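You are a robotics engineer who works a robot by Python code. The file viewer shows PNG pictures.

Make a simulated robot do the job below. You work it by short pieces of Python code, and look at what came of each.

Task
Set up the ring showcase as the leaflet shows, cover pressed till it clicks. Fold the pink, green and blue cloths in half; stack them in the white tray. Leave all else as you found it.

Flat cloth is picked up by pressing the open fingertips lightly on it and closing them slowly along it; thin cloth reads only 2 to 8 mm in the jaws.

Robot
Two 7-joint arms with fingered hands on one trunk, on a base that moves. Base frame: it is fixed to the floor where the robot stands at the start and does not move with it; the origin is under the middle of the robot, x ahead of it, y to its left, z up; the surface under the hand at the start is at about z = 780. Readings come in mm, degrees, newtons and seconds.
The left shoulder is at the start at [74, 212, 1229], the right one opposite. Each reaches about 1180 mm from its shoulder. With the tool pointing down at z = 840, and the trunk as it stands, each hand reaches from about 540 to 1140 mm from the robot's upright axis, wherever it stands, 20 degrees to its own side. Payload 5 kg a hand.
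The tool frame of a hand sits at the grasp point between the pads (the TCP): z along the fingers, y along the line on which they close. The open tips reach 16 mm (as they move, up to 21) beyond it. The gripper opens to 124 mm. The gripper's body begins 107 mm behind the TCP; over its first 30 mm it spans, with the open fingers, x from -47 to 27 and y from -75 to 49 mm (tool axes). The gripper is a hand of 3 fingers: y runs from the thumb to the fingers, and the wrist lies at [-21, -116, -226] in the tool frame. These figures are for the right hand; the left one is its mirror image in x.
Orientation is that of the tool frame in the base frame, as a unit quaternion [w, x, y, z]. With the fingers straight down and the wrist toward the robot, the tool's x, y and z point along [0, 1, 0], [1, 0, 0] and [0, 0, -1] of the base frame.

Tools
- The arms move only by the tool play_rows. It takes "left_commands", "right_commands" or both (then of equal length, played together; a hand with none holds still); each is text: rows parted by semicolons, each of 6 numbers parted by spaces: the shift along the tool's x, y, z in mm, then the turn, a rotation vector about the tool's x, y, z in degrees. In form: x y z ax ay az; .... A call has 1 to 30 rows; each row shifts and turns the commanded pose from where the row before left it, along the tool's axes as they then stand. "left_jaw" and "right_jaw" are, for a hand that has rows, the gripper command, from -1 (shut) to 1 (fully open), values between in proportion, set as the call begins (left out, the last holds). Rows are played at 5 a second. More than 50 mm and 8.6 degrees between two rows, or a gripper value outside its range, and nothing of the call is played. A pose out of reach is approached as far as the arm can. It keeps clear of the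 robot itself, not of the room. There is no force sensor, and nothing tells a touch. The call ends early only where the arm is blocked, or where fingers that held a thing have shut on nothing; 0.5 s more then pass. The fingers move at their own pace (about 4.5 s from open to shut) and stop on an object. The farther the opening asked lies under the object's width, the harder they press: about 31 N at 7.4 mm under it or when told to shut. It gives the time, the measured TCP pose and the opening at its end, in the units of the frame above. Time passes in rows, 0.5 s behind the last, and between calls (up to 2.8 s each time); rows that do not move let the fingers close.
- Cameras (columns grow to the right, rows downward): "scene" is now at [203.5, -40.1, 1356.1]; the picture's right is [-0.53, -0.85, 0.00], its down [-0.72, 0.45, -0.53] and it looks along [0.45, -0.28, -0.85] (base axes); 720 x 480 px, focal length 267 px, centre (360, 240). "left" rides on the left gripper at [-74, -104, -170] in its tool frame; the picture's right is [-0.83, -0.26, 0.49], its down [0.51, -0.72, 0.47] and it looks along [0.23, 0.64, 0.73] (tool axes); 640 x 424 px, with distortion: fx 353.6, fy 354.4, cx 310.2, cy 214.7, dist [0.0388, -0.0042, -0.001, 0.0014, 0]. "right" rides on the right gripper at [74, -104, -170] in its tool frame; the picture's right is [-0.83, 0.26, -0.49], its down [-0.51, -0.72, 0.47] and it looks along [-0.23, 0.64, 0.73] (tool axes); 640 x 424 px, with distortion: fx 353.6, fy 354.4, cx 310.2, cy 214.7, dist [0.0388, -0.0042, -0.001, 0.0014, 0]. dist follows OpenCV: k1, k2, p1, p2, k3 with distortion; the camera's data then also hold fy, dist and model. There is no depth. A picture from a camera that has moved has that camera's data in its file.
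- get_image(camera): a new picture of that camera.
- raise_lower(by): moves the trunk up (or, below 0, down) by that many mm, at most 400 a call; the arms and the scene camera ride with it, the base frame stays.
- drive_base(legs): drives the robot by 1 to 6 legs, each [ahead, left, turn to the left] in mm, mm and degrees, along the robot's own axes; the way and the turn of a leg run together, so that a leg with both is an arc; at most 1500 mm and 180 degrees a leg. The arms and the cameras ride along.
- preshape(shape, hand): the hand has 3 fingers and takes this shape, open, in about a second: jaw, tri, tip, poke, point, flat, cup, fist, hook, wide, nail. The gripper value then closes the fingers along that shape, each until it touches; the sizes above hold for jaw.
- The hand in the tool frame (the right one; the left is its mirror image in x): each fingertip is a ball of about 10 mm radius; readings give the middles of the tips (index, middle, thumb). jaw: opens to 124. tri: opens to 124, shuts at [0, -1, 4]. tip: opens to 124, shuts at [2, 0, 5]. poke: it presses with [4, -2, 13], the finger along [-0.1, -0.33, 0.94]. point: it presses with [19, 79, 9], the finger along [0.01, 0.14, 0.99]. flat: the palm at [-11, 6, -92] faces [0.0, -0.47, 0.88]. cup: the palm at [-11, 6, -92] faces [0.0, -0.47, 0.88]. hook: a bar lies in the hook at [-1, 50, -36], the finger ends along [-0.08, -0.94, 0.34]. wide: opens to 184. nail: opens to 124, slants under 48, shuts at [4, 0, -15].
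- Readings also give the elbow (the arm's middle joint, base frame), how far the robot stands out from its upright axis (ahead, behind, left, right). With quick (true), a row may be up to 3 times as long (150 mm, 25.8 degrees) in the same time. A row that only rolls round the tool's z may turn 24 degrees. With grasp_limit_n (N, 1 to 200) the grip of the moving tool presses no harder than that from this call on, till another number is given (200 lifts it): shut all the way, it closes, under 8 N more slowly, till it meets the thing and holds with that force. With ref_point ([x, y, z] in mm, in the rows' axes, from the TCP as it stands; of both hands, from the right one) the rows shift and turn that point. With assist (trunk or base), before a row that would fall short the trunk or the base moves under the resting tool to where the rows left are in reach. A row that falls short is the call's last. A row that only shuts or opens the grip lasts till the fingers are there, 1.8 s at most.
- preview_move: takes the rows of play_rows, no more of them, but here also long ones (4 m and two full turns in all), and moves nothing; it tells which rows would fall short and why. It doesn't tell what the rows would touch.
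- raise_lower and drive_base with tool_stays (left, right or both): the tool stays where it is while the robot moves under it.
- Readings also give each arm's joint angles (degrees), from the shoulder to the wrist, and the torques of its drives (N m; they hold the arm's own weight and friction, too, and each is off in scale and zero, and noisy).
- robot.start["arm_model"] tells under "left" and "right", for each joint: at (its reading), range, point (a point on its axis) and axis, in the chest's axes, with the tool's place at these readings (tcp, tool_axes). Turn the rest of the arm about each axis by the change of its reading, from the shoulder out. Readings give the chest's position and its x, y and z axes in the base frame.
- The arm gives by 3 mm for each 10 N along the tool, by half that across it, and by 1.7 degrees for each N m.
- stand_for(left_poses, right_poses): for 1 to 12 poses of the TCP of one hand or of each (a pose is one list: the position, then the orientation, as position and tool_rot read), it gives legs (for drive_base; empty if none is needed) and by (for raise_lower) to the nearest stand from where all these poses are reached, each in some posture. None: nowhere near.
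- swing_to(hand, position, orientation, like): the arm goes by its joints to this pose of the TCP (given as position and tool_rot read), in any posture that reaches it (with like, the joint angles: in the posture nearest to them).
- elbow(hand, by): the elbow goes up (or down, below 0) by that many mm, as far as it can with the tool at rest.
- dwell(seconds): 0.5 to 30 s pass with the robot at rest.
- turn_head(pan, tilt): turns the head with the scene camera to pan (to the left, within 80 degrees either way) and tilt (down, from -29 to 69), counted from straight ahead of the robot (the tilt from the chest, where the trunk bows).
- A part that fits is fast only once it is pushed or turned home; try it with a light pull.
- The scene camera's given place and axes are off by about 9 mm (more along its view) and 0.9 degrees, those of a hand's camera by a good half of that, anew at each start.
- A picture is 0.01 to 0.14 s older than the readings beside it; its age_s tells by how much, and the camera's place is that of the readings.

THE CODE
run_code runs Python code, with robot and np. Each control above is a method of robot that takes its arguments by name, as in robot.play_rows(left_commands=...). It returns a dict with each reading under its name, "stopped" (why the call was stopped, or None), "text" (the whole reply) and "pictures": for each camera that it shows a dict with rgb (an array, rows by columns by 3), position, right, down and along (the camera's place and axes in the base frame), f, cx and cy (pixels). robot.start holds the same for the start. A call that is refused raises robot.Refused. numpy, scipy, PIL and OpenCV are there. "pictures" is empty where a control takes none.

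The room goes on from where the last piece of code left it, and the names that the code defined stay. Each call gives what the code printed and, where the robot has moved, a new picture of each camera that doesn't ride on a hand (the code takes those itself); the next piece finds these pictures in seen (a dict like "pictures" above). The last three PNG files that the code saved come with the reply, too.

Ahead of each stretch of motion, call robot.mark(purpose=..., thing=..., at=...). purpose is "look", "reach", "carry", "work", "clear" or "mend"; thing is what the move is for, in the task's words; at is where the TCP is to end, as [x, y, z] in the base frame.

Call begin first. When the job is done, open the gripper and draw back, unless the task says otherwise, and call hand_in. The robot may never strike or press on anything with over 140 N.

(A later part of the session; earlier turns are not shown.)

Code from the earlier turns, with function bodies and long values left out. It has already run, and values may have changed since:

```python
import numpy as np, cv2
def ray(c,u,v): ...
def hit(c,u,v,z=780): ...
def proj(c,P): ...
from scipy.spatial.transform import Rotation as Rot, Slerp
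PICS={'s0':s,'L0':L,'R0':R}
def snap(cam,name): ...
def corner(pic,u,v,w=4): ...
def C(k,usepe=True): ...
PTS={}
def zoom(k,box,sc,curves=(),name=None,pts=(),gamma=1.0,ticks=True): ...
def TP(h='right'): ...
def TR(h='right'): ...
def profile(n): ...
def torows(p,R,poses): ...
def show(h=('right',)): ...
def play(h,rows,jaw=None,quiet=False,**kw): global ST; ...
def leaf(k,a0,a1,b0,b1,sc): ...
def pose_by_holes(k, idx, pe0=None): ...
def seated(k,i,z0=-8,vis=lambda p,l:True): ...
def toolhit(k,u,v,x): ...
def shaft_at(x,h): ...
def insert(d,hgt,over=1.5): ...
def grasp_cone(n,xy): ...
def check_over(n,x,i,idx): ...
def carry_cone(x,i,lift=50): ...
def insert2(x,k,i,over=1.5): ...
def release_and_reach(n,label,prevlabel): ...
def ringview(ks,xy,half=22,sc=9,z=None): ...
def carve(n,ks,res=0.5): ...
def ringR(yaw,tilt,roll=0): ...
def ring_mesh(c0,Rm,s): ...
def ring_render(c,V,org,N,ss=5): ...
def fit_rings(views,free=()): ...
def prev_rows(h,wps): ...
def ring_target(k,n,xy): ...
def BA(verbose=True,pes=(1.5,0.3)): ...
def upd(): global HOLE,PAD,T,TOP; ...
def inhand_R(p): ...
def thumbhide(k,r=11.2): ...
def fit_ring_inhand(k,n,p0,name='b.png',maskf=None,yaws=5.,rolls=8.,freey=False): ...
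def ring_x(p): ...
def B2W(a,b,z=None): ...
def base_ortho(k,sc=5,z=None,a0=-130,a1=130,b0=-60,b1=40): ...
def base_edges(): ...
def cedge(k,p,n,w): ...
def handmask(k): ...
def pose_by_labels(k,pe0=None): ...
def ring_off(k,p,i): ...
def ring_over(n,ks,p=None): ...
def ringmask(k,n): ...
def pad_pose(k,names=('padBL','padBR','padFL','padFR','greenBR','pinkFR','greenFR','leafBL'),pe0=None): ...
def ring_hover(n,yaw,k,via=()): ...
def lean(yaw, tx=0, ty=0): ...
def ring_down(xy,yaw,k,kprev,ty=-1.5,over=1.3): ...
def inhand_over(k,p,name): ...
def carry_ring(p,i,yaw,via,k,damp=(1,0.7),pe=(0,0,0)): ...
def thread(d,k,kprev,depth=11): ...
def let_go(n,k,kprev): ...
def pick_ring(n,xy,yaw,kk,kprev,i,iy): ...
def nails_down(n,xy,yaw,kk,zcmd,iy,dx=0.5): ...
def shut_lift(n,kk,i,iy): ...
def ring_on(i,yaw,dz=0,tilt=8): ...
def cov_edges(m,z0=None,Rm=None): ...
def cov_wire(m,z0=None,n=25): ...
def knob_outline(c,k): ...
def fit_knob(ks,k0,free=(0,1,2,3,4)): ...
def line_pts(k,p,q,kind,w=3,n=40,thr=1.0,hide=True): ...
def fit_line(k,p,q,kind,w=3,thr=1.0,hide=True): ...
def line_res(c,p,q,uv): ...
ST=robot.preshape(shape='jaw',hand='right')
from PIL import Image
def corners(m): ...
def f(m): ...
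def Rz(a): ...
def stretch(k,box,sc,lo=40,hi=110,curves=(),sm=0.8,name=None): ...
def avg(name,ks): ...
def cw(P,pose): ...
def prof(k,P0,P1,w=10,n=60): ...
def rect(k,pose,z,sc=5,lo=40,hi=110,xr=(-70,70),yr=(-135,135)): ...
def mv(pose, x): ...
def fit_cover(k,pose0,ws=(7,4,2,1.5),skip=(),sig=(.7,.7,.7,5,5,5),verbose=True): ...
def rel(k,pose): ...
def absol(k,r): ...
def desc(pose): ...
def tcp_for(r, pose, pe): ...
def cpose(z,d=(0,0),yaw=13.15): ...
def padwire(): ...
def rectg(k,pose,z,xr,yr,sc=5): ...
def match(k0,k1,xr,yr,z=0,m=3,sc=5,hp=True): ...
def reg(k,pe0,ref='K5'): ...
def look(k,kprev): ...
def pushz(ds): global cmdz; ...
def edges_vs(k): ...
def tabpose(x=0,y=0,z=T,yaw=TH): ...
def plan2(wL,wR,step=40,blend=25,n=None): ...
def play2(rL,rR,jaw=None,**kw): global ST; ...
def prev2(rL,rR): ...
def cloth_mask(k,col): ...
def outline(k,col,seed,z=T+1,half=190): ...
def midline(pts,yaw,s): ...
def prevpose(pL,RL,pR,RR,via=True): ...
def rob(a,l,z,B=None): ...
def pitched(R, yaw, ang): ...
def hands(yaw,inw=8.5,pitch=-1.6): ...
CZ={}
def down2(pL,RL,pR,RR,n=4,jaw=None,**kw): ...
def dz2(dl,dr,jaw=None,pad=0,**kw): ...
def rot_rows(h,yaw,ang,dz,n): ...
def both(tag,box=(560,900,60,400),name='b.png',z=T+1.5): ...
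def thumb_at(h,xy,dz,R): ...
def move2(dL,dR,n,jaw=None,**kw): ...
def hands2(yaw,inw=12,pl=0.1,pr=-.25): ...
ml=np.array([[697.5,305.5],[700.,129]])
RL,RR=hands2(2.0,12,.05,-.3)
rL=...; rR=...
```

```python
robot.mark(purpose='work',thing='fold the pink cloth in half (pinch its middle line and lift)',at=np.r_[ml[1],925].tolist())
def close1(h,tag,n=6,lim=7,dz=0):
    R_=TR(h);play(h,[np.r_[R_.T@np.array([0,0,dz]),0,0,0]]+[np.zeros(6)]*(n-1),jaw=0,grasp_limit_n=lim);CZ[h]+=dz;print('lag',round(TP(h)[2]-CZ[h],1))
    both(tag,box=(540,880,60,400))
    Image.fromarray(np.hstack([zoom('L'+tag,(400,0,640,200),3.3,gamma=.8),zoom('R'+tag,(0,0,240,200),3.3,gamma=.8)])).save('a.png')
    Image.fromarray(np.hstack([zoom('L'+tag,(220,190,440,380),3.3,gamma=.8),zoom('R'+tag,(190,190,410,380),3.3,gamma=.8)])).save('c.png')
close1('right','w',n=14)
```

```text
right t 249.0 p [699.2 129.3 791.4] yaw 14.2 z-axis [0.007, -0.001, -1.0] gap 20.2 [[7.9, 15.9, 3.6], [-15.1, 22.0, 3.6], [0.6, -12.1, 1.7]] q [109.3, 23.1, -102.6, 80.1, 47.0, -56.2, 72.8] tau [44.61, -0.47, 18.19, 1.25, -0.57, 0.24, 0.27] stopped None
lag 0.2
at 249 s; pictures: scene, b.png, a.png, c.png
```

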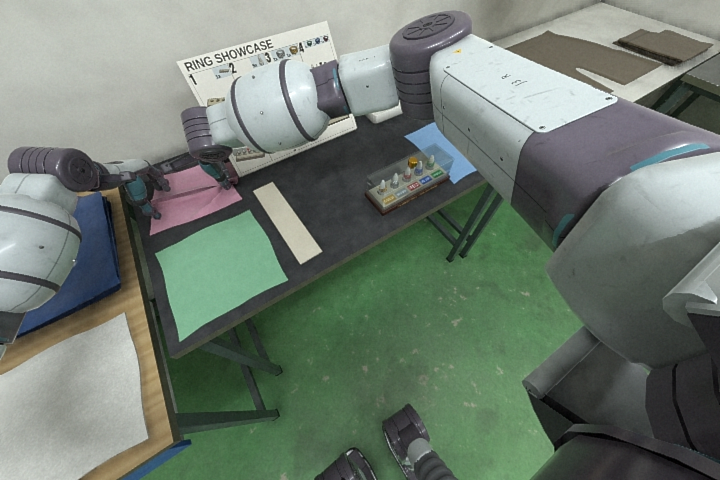

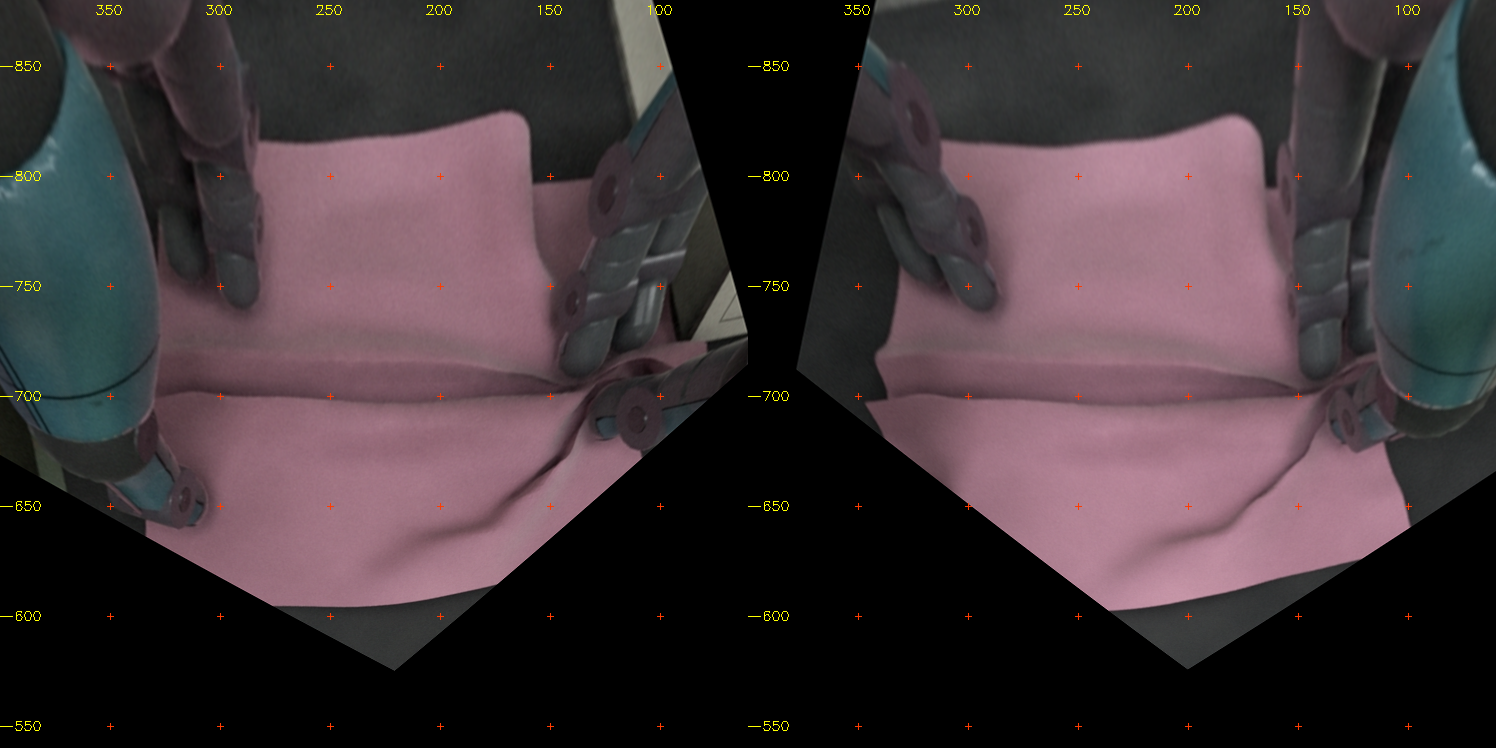

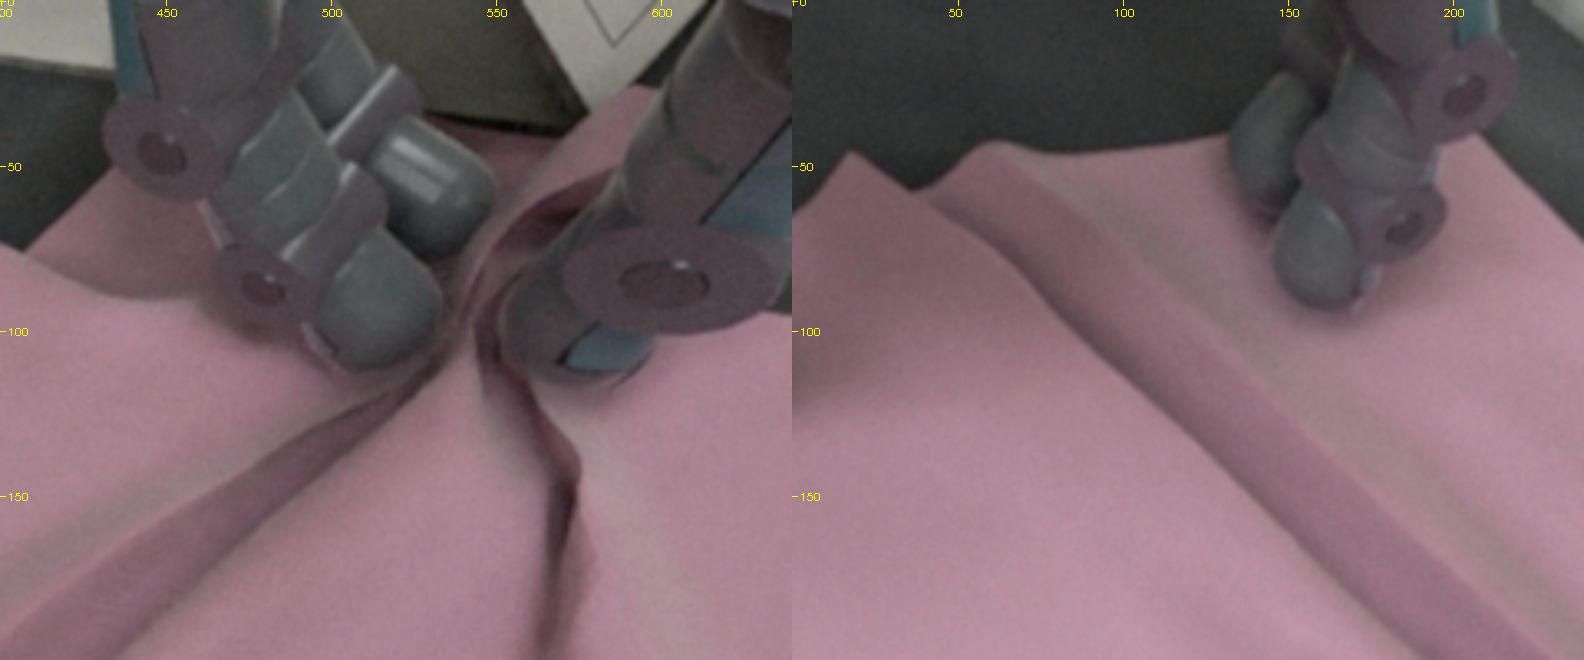

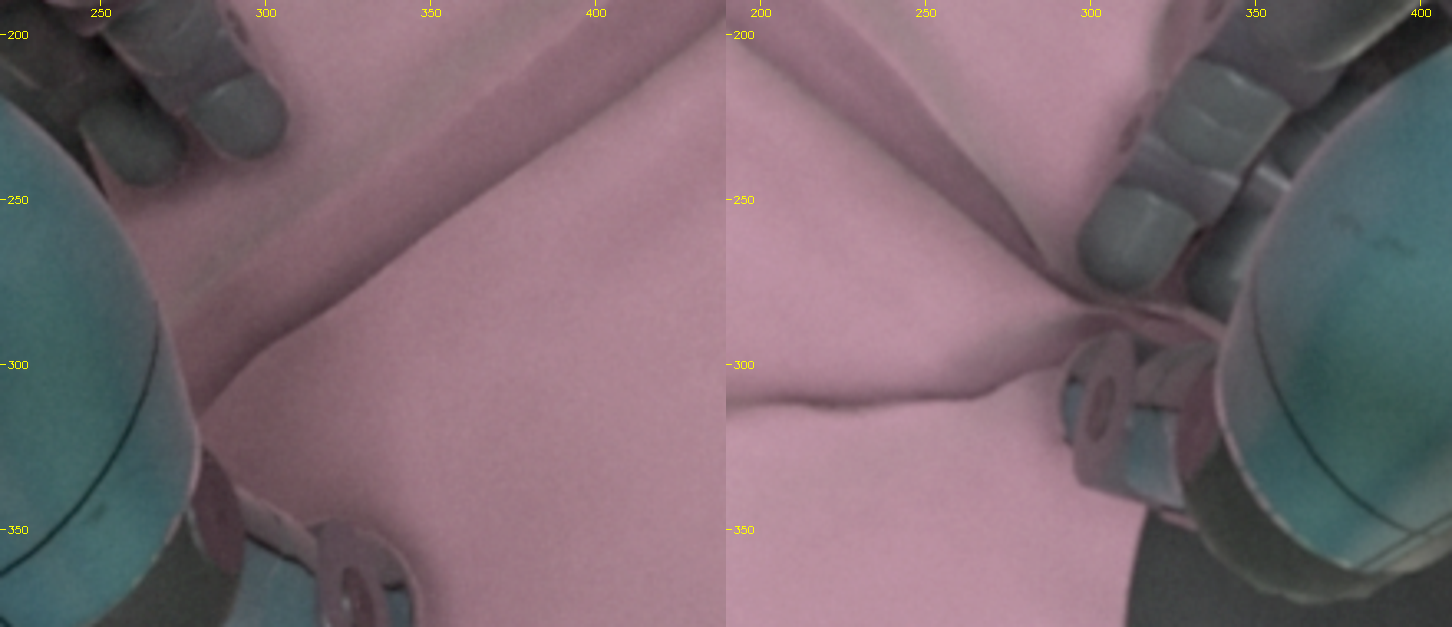

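```python
close1('right','x',n=6)
```

```text
right t 250.4 p [699.2 129.3 791.2] yaw 14.2 z-axis [0.007, -0.001, -1.0] gap 14.0 [[7.5, 11.7, 3.9], [-15.1, 16.8, 4.3], [1.0, -7.4, 0.9]] q [109.3, 23.1, -102.6, 80.0, 47.0, -56.2, 72.8] tau [45.0, -1.12, 18.6, 1.33, -0.68, 0.26, 0.26] stopped None
lag 0.0
at 250 s; pictures: scene, b.png, a.png, c.png
```

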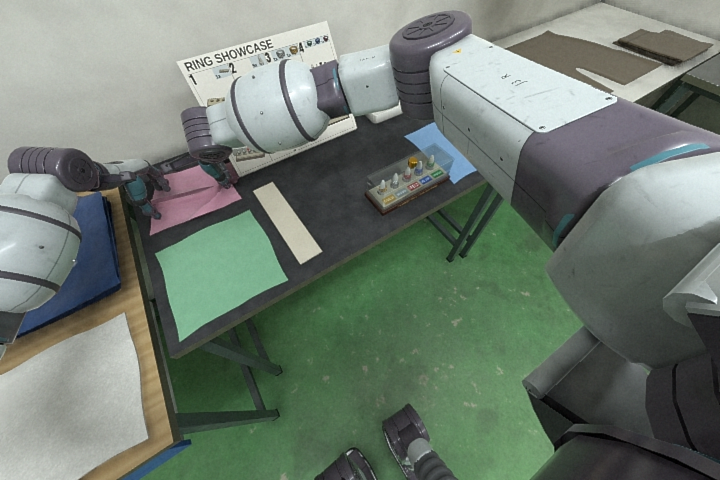

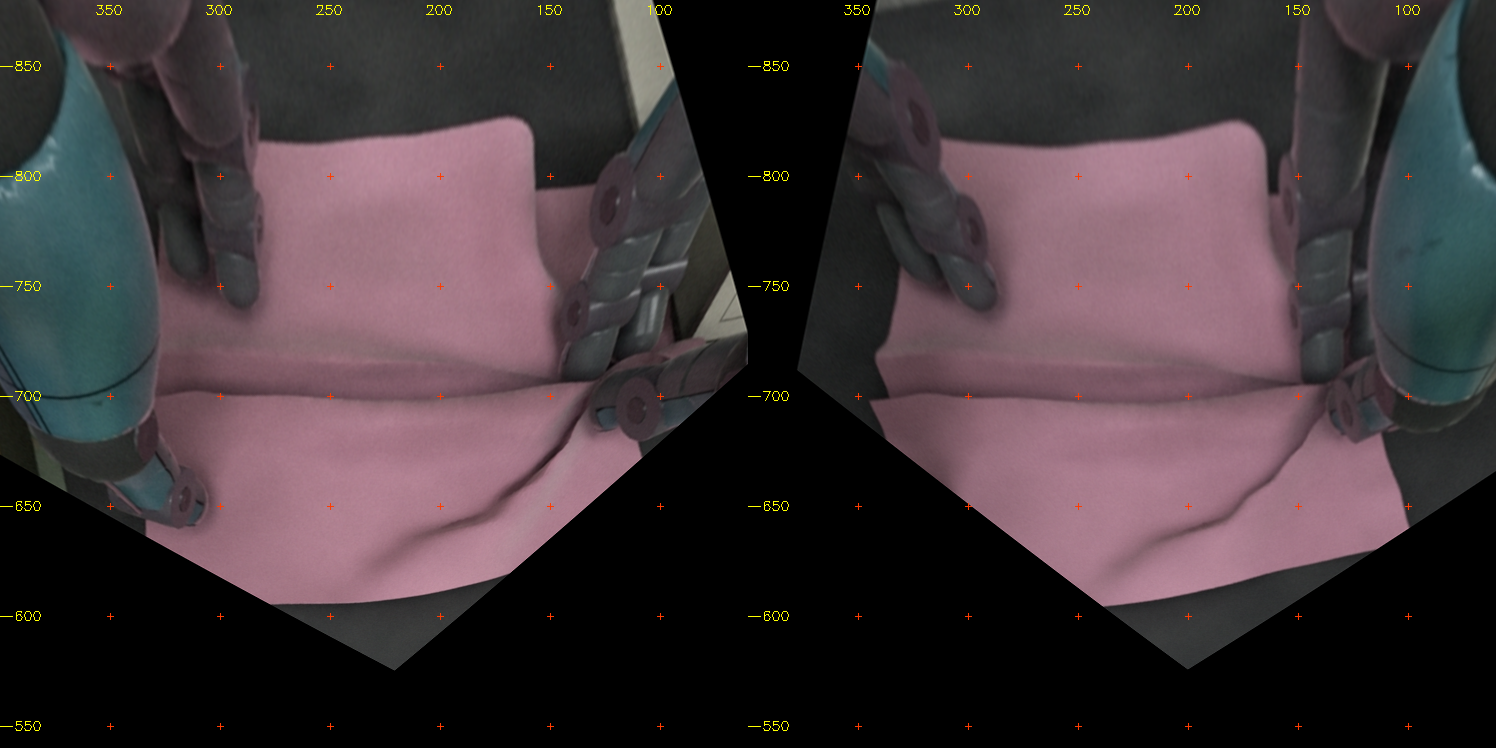

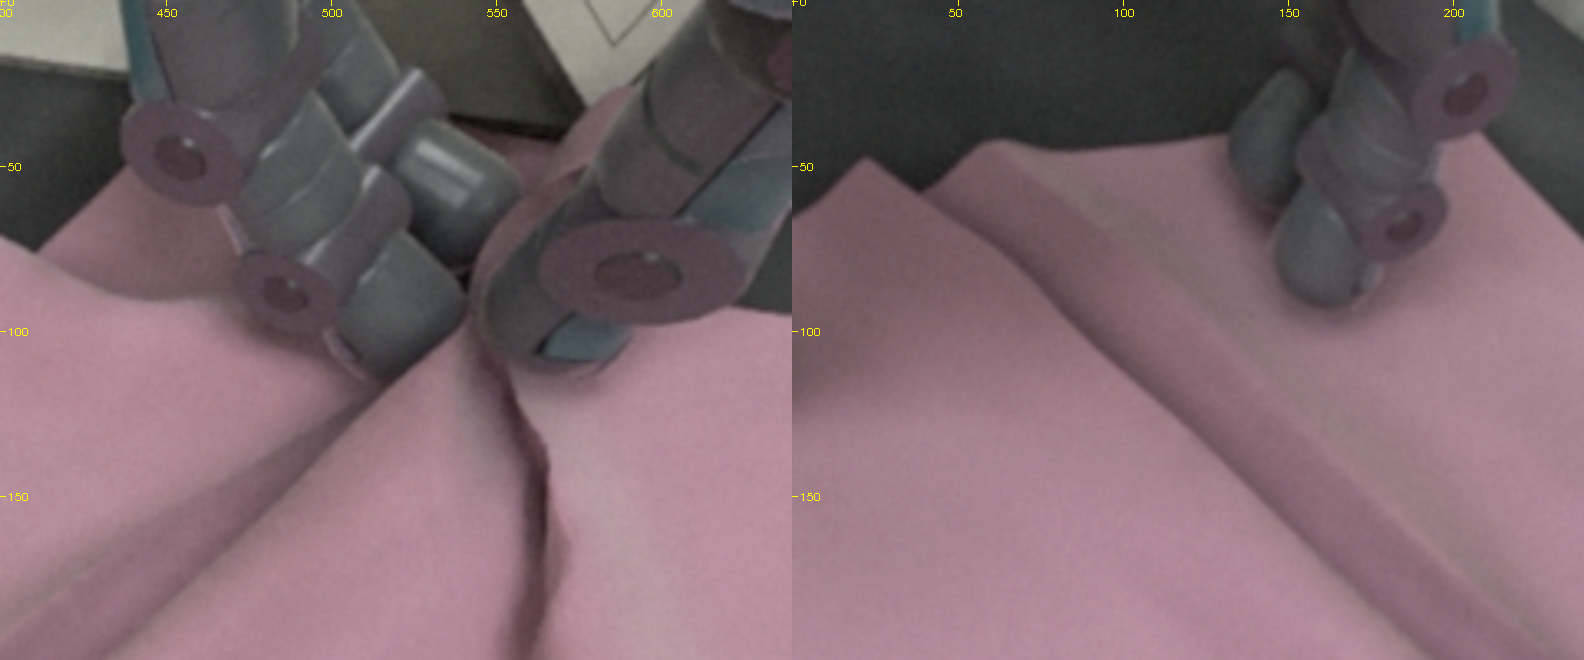

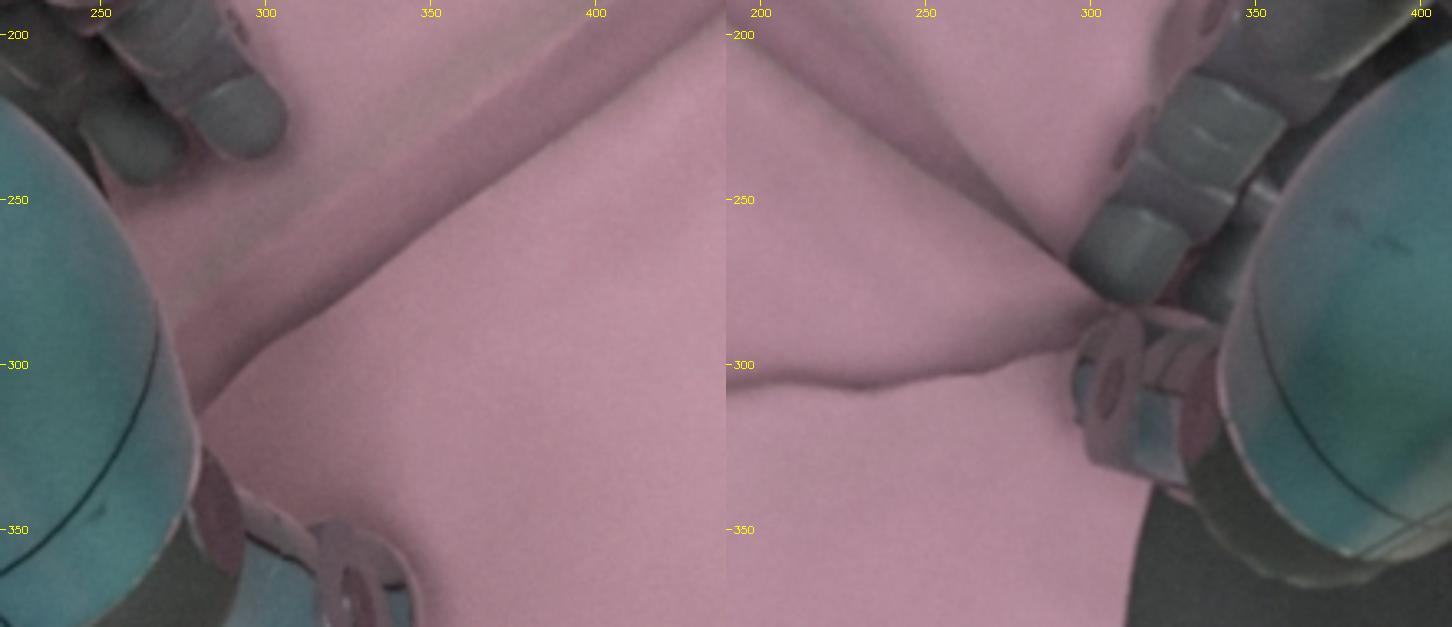

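```python
play('right',[np.zeros(6)]*4,jaw=0,grasp_limit_n=20)
close1('left','y',n=26)
show(('right',))
```

```text
right t 251.5 p [698.9 129.6 791.5] yaw 14.2 z-axis [0.007, -0.001, -1.0] gap 9.8 [[7.5, 11.7, 3.9], [-15.3, 12.2, 3.2], [0.0, -5.7, 0.4]] q [109.3, 23.1, -102.5, 80.1, 47.1, -56.2, 72.8] tau [44.64, 0.04, 18.51, 0.94, -0.79, 0.19, 0.23] stopped None
left t 256.9 p [697.1 305.2 793.8] yaw -9.9 z-axis [0.0, 0.006, -1.0] gap 18.5 [[-8.5, 12.3, 3.2], [14.6, 21.7, 3.7], [-1.2, -9.5, 1.8]] q [80.8, 30.8, -50.5, 74.8, 48.2, -60.5, 10.4] tau [40.19, 6.53, 18.53, 5.05, 0.04, 1.28, 0.48] stopped None
lag 0.6
right t 256.9 p [698.9 129.5 791.5] yaw 14.2 z-axis [0.007, -0.001, -1.0] gap 9.5 [[7.5, 11.7, 3.9], [-15.3, 12.2, 3.2], [0.0, -5.7, 0.4]] q [109.3, 23.1, -102.5, 80.1, 47.1, -56.2, 72.8] tau [44.6, 0.02, 18.27, 0.78, -0.87, 0.13, 0.24] stopped None
at 257 s; pictures: scene, b.png, a.png, c.png
```

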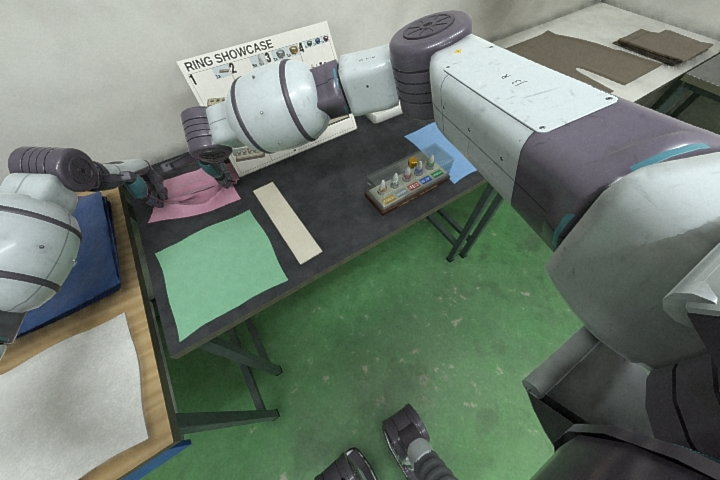

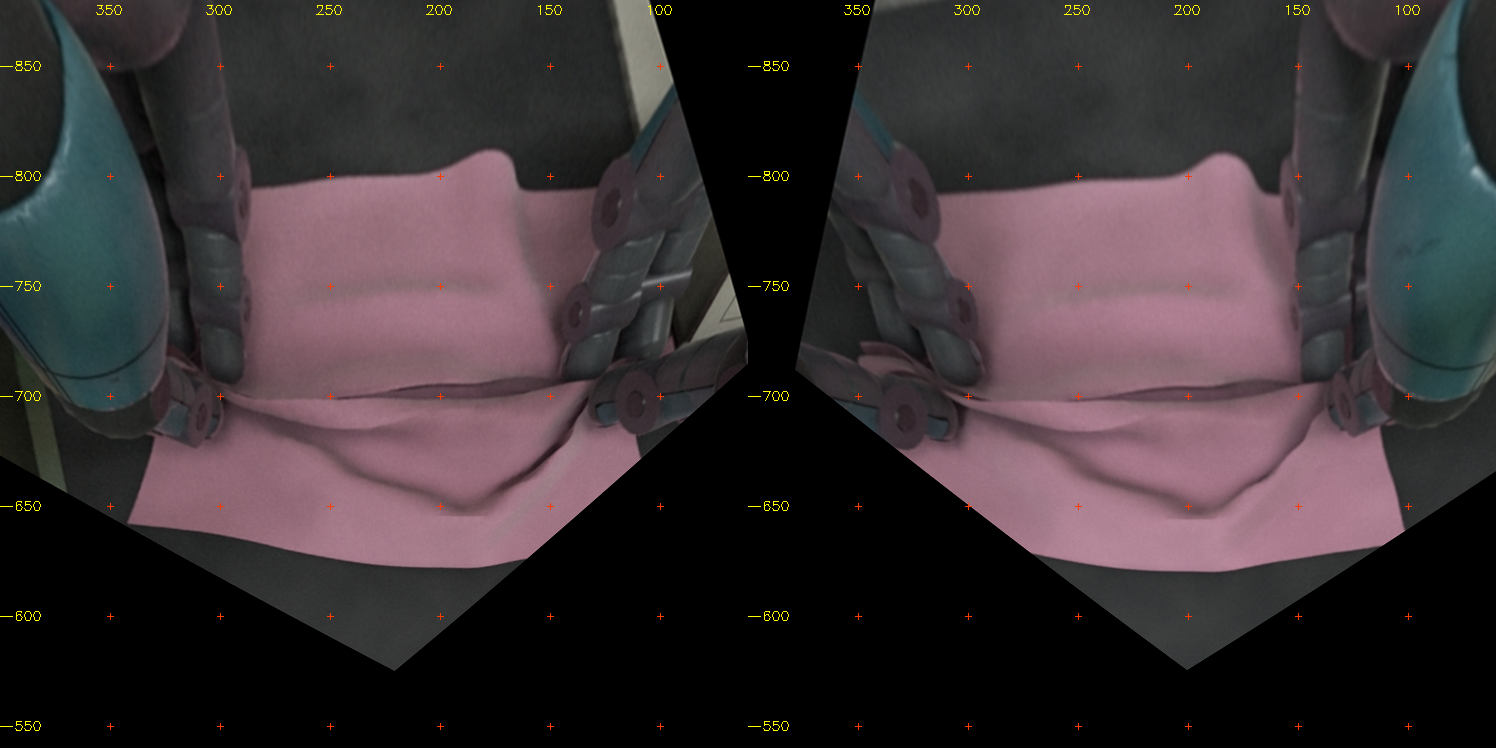

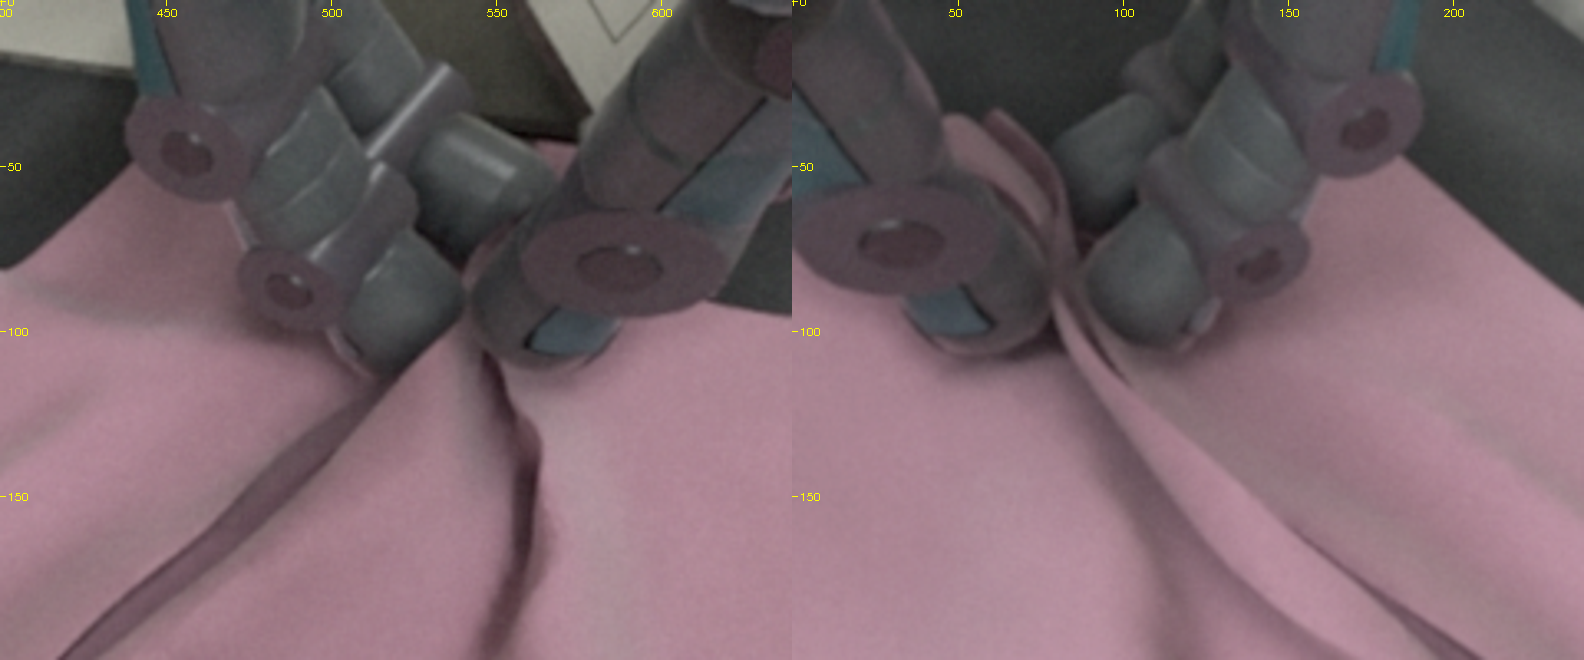

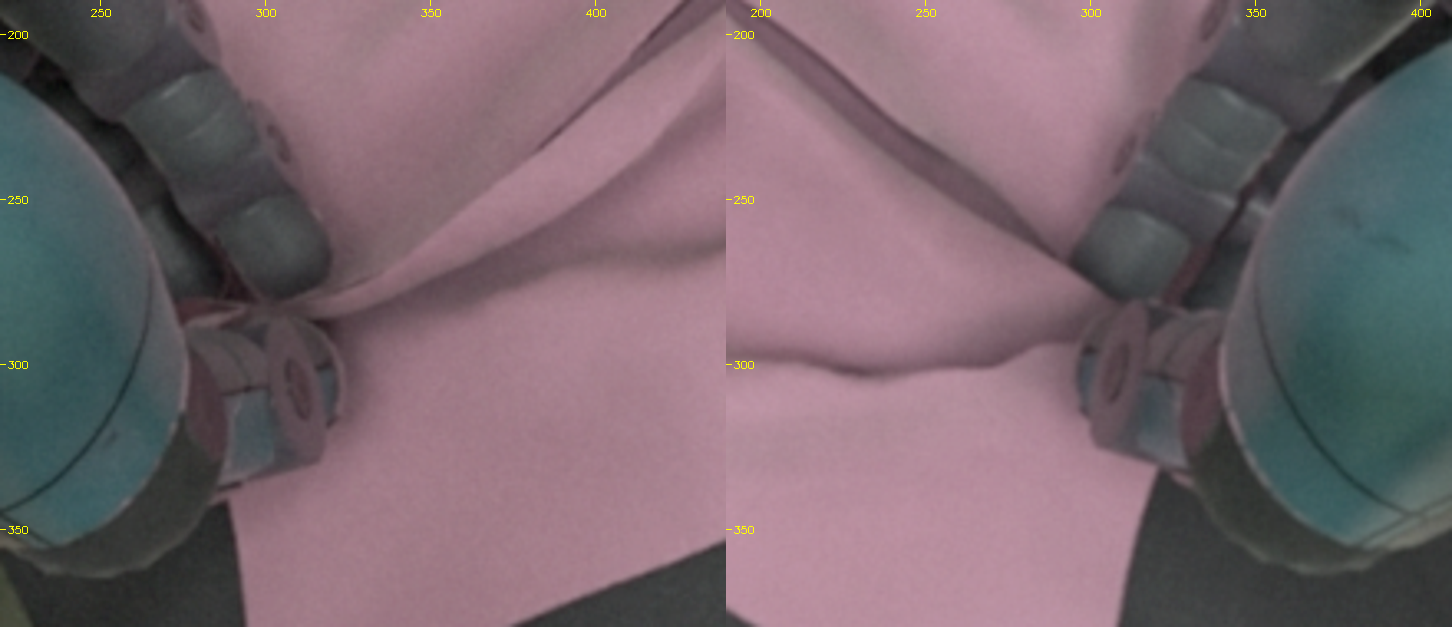

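```python
dz2([0,0,0,0,0,1,2,4,7,10,10,6],[0,0,0,0,0,1,2,4,7,10,10,6],jaw=0,grasp_limit_n=20)
both('z',box=(540,880,60,400))
Image.fromarray(np.hstack([PICS['Lz']['rgb'],PICS['Rz']['rgb']])).save('a.png')
```

```text
left t 260.5 p [696.7 305.4 833. ] yaw -9.9 z-axis [-0.001, 0.004, -1.0] gap 7.0 [[-9.5, 12.2, 5.5], [15.4, 12.8, 2.2], [-0.3, -4.5, 0.5]] q [82.7, 31.5, -49.6, 77.1, 49.1, -64.0, 11.1] tau [42.53, 5.41, 20.27, 5.36, -0.18, 1.73, 0.64] stopped None
right t 260.5 p [699.  129.2 831.8] yaw 14.2 z-axis [0.006, 0.001, -1.0] gap 9.5 [[7.5, 11.7, 3.9], [-14.4, 11.9, 2.0], [0.0, -5.7, 0.4]] q [112.2, 24.1, -101.7, 82.4, 49.7, -58.5, 71.7] tau [46.78, -0.3, 21.35, 0.91, -1.11, 0.46, 0.27] stopped None
lag {'left': np.float64(-0.2), 'right': np.float64(0.6)}
at 260 s; pictures: scene, b.png, a.png
```

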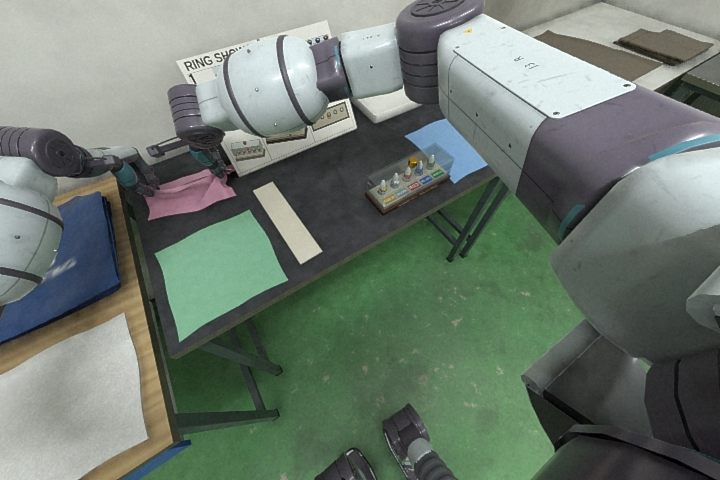

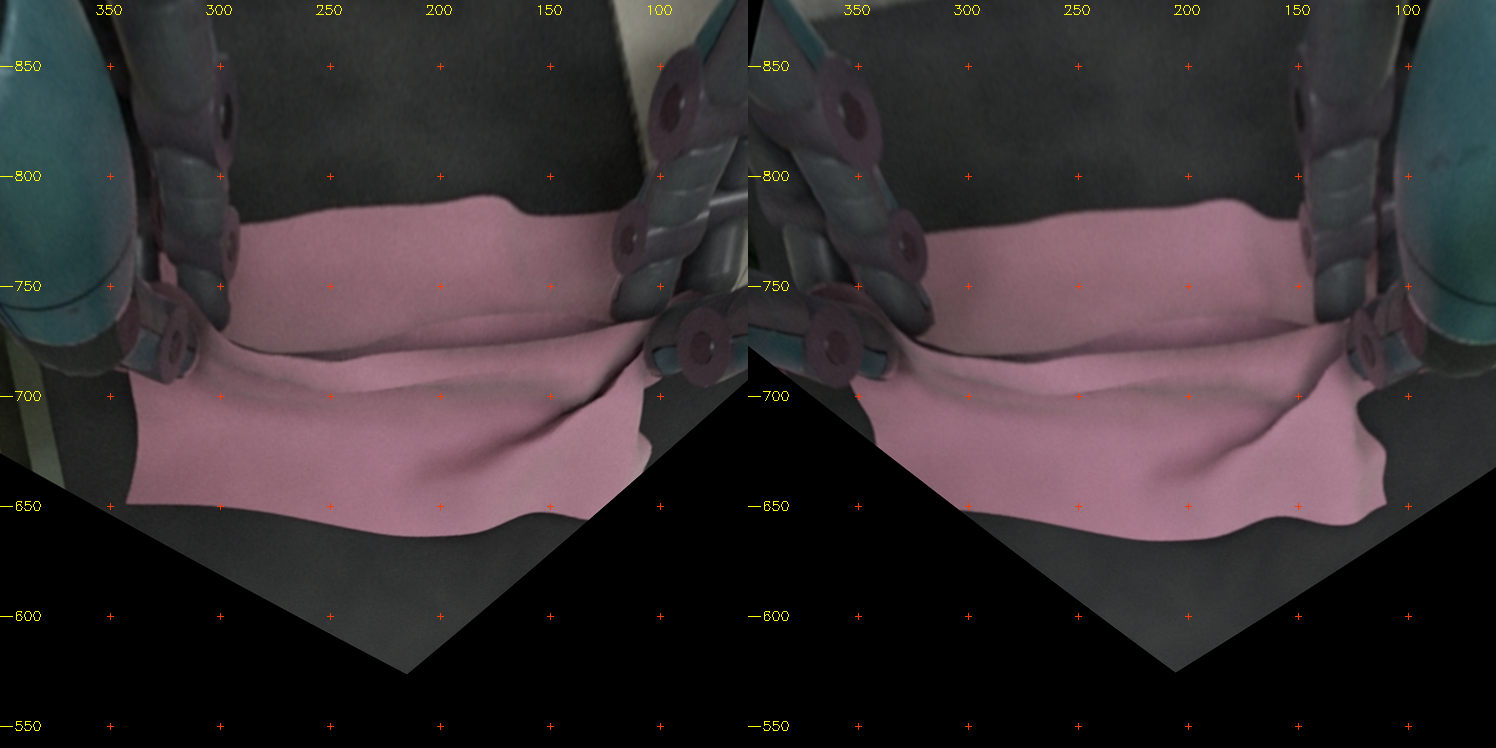

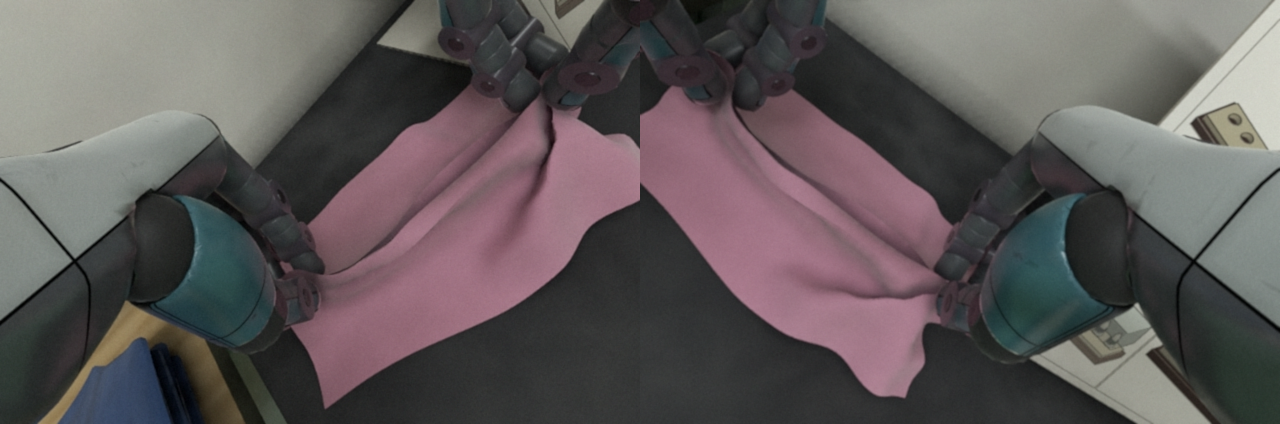

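```python
def Ry_(a): return Rot.from_euler('y',a,degrees=True).as_matrix()
PAIR={}
def pair_init(pitch=0):
    l,r=TP('left'),TP('right');c=(l+r)/2;d=l-r;yaw=np.degrees(np.arctan2(-d[0],d[1]));F=Rz(yaw)@Ry_(pitch)
    PAIR.update(L=(F.T@(l-c),F.T@TR('left')),R=(F.T@(r-c),F.T@TR('right')));return c,yaw,np.linalg.norm(d)
def pair_pose(c,yaw,pitch=0,wide=0):
    F=Rz(yaw)@Ry_(pitch);c=np.array(c,float)
    return (c+F@(PAIR['L'][0]+[0,wide/2,0]),F@PAIR['L'][1]),(c+F@(PAIR['R'][0]-[0,wide/2,0]),F@PAIR['R'][1])
def pair_now():
    l,r=TP('left'),TP('right');return (l+r)/2
def pair_rows(wps,step=35,blend=25,n=None):
    # wps: list of (c,yaw,pitch,wide); the first entry is the present one
    P=np.array([np.r_[w[0],w[1]*2,w[2]*4,w[3]] for w in wps],float);seg=np.maximum(np.linalg.norm(np.diff(P,axis=0),axis=1),1e-3);S=np.r_[0,np.cumsum(seg)]
    lin=lambda s:np.array([np.interp(s,S,P[:,j]) for j in range(6)])
    def at(s):
        p=lin(s)
        for i in range(1,len(S)-1):
            b=min(blend,seg[i-1]/2,seg[i]/2)
            if abs(s-S[i])<b: t=(s-S[i]+b)/(2*b);p=(1-t)**2*lin(S[i]-b)+2*t*(1-t)*P[i]+t*t*lin(S[i]+b)
        return pair_pose(p[:3],p[3]/2,p[4]/4,p[5])
    if n is None:
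        n=1
        while np.diff(np.r_[0,profile(n)]).max()*S[-1]>step: n+=1
    ps=[at(s*S[-1]) for s in profile(n)];p0=at(0)
    return torows(*p0[0],[p[0] for p in ps]),torows(*p0[1],[p[1] for p in ps])
c,yw,sp=pair_init();print(c,yw,sp)
B0=np.array(ST['robot x, y, heading'])
cend=rob(825,40,950)
robot.mark(purpose='carry',thing='pink cloth, hanging folded, to the white tray',at=[925,-600,820])
rows=pair_rows([(c,yw,0,0),(c+[-3,0,75],yw+1,0,5),(cend,10,0,8)],step=25,blend=35)
play2(*rows)
ST=robot.turn_head(pan=-12,tilt=50)
both('A',box=(500,840,0,340))
Image.fromarray(np.hstack([PICS['LA']['rgb'],PICS['RA']['rgb']])).save('a.png')
```

```text
[697.9 217.3 832.4] 0.747859301747635 176.2190965814999
left t 262.9 p [616.9 244.6 951.4] yaw -0.6 z-axis [0.004, 0.001, -1.0] gap 7.0 [[-9.5, 12.2, 5.5], [15.4, 12.8, 2.2], [0.5, -4.8, 1.1]] q [84.3, 35.4, -48.7, 99.6, 43.1, -81.7, 34.1] tau [38.53, 5.54, 20.73, 0.76, -0.74, 1.22, 0.66] stopped None
right t 262.9 p [647.6  63.6 948.9] yaw 23.4 z-axis [0.003, 0.005, -1.0] gap 9.2 [[7.5, 11.7, 3.9], [-14.4, 11.9, 2.0], [0.0, -5.7, 0.4]] q [120.1, 36.8, -99.3, 99.3, 57.8, -60.2, 61.7] tau [42.78, -0.36, 22.34, -0.59, -1.17, 0.16, 0.17] stopped None
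at 264 s; pictures: scene, b.png, a.png
```

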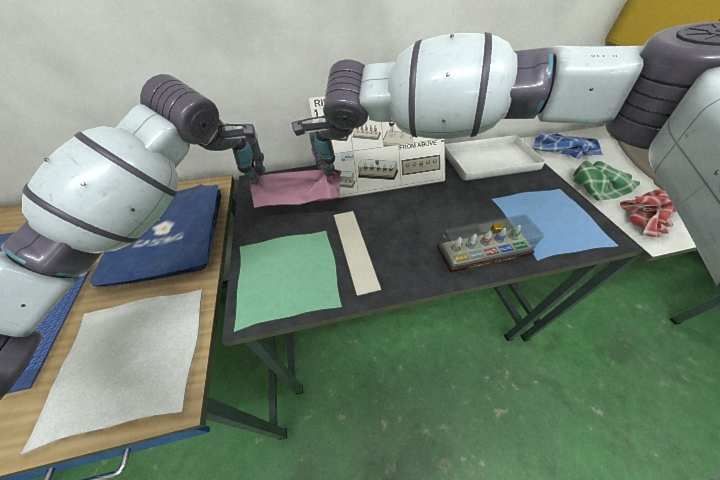

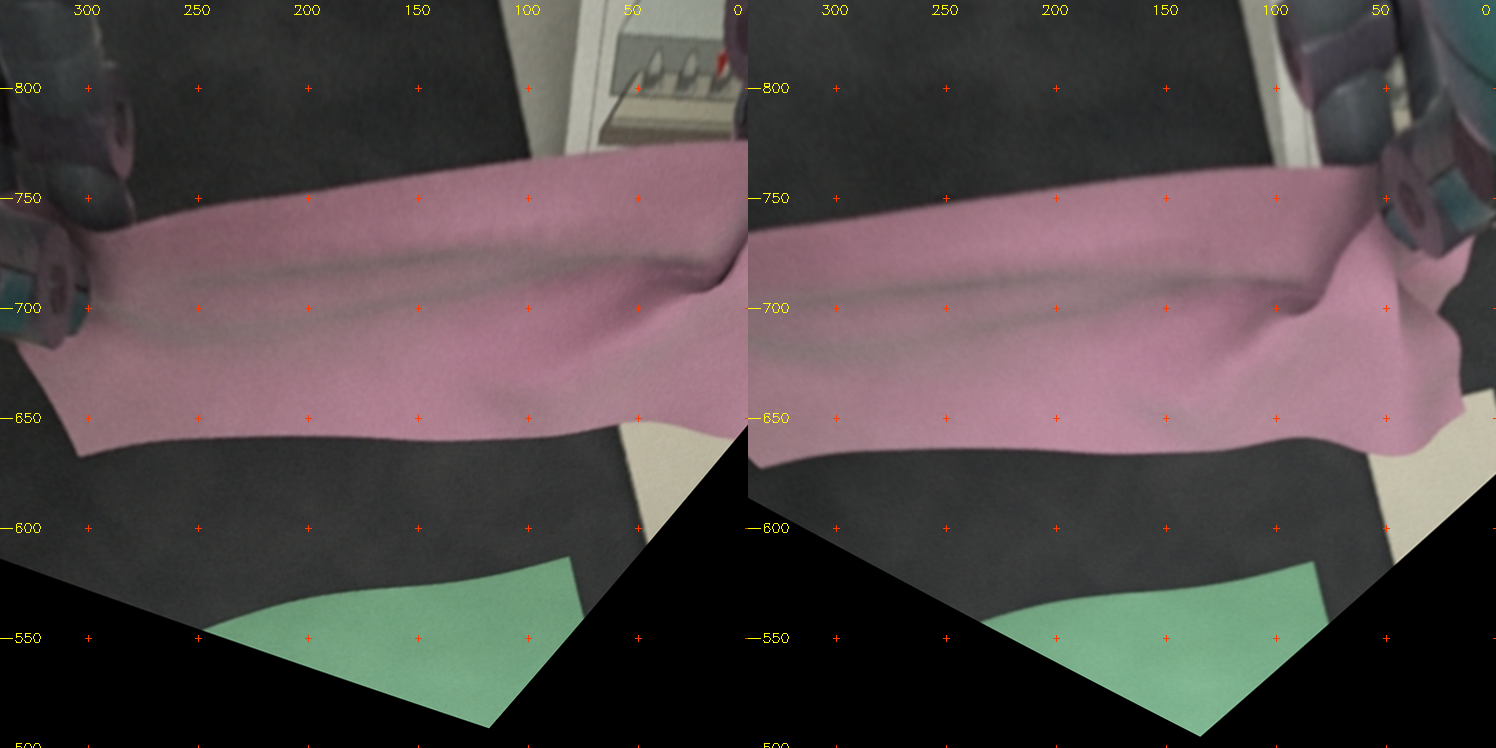

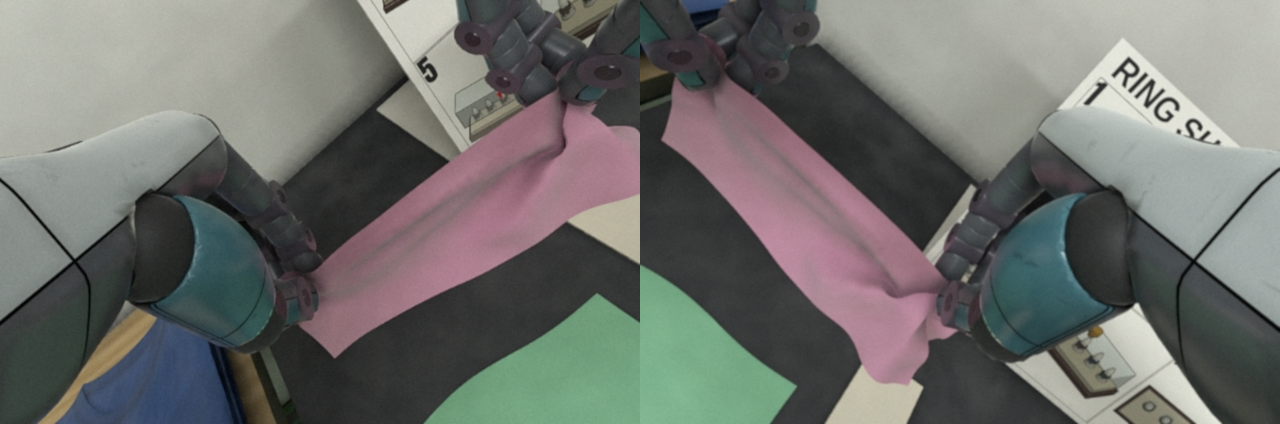

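```python
for j in range(3): snap('scene','s18_%d'%j)
avg('s18',['s18_%d'%j for j in range(3)])
zoom('s18',(230,130,370,225),10,name='a.png');zoom('s18',(430,120,560,195),11,name='b.png')
def tri2(obs):
    A=np.zeros((3,3));b=np.zeros(3)
    for k,u,v in obs:
        c=C(k);d=ray(c,u,v);d=d/np.linalg.norm(d);M=np.eye(3)-np.outer(d,d);A+=M;b+=M@c['position']
    return np.linalg.solve(A,b)
P=tri2([('LA',334,357),('RA',22,141)]);print(P,Rz(10).T@(P-pair_now()))
for n in('padBL','padBR','padFL','padFR','greenBR','greenFL','greenFR','blueBL','blueFR','leafBR'):
    u,v=proj(C('s18'),PTS[n])[0];p=corner('s18',u,v,3);print(n,np.round(hit(C('s18'),*p,PTS[n][2])-PTS[n],1))
```

```text
[600.1 267.9 872. ] [-11.8 117.8 -78.1]
padBL [-0.2  1.   0. ]
padBR [1.9 0.8 0. ]
padFL [ 0.4 -0.1  0. ]
padFR [-0.2  0.3  0. ]
greenBR [-0.1  0.1  0. ]
greenFL [ 0.1 -0.4  0. ]
greenFR [0.3 0.1 0. ]
blueBL [-1.1  1.2  0. ]
blueFR [-0.1  0.1  0. ]
leafBR [-0.3 -0.3  0. ]
at 264 s; pictures: a.png, b.png
```

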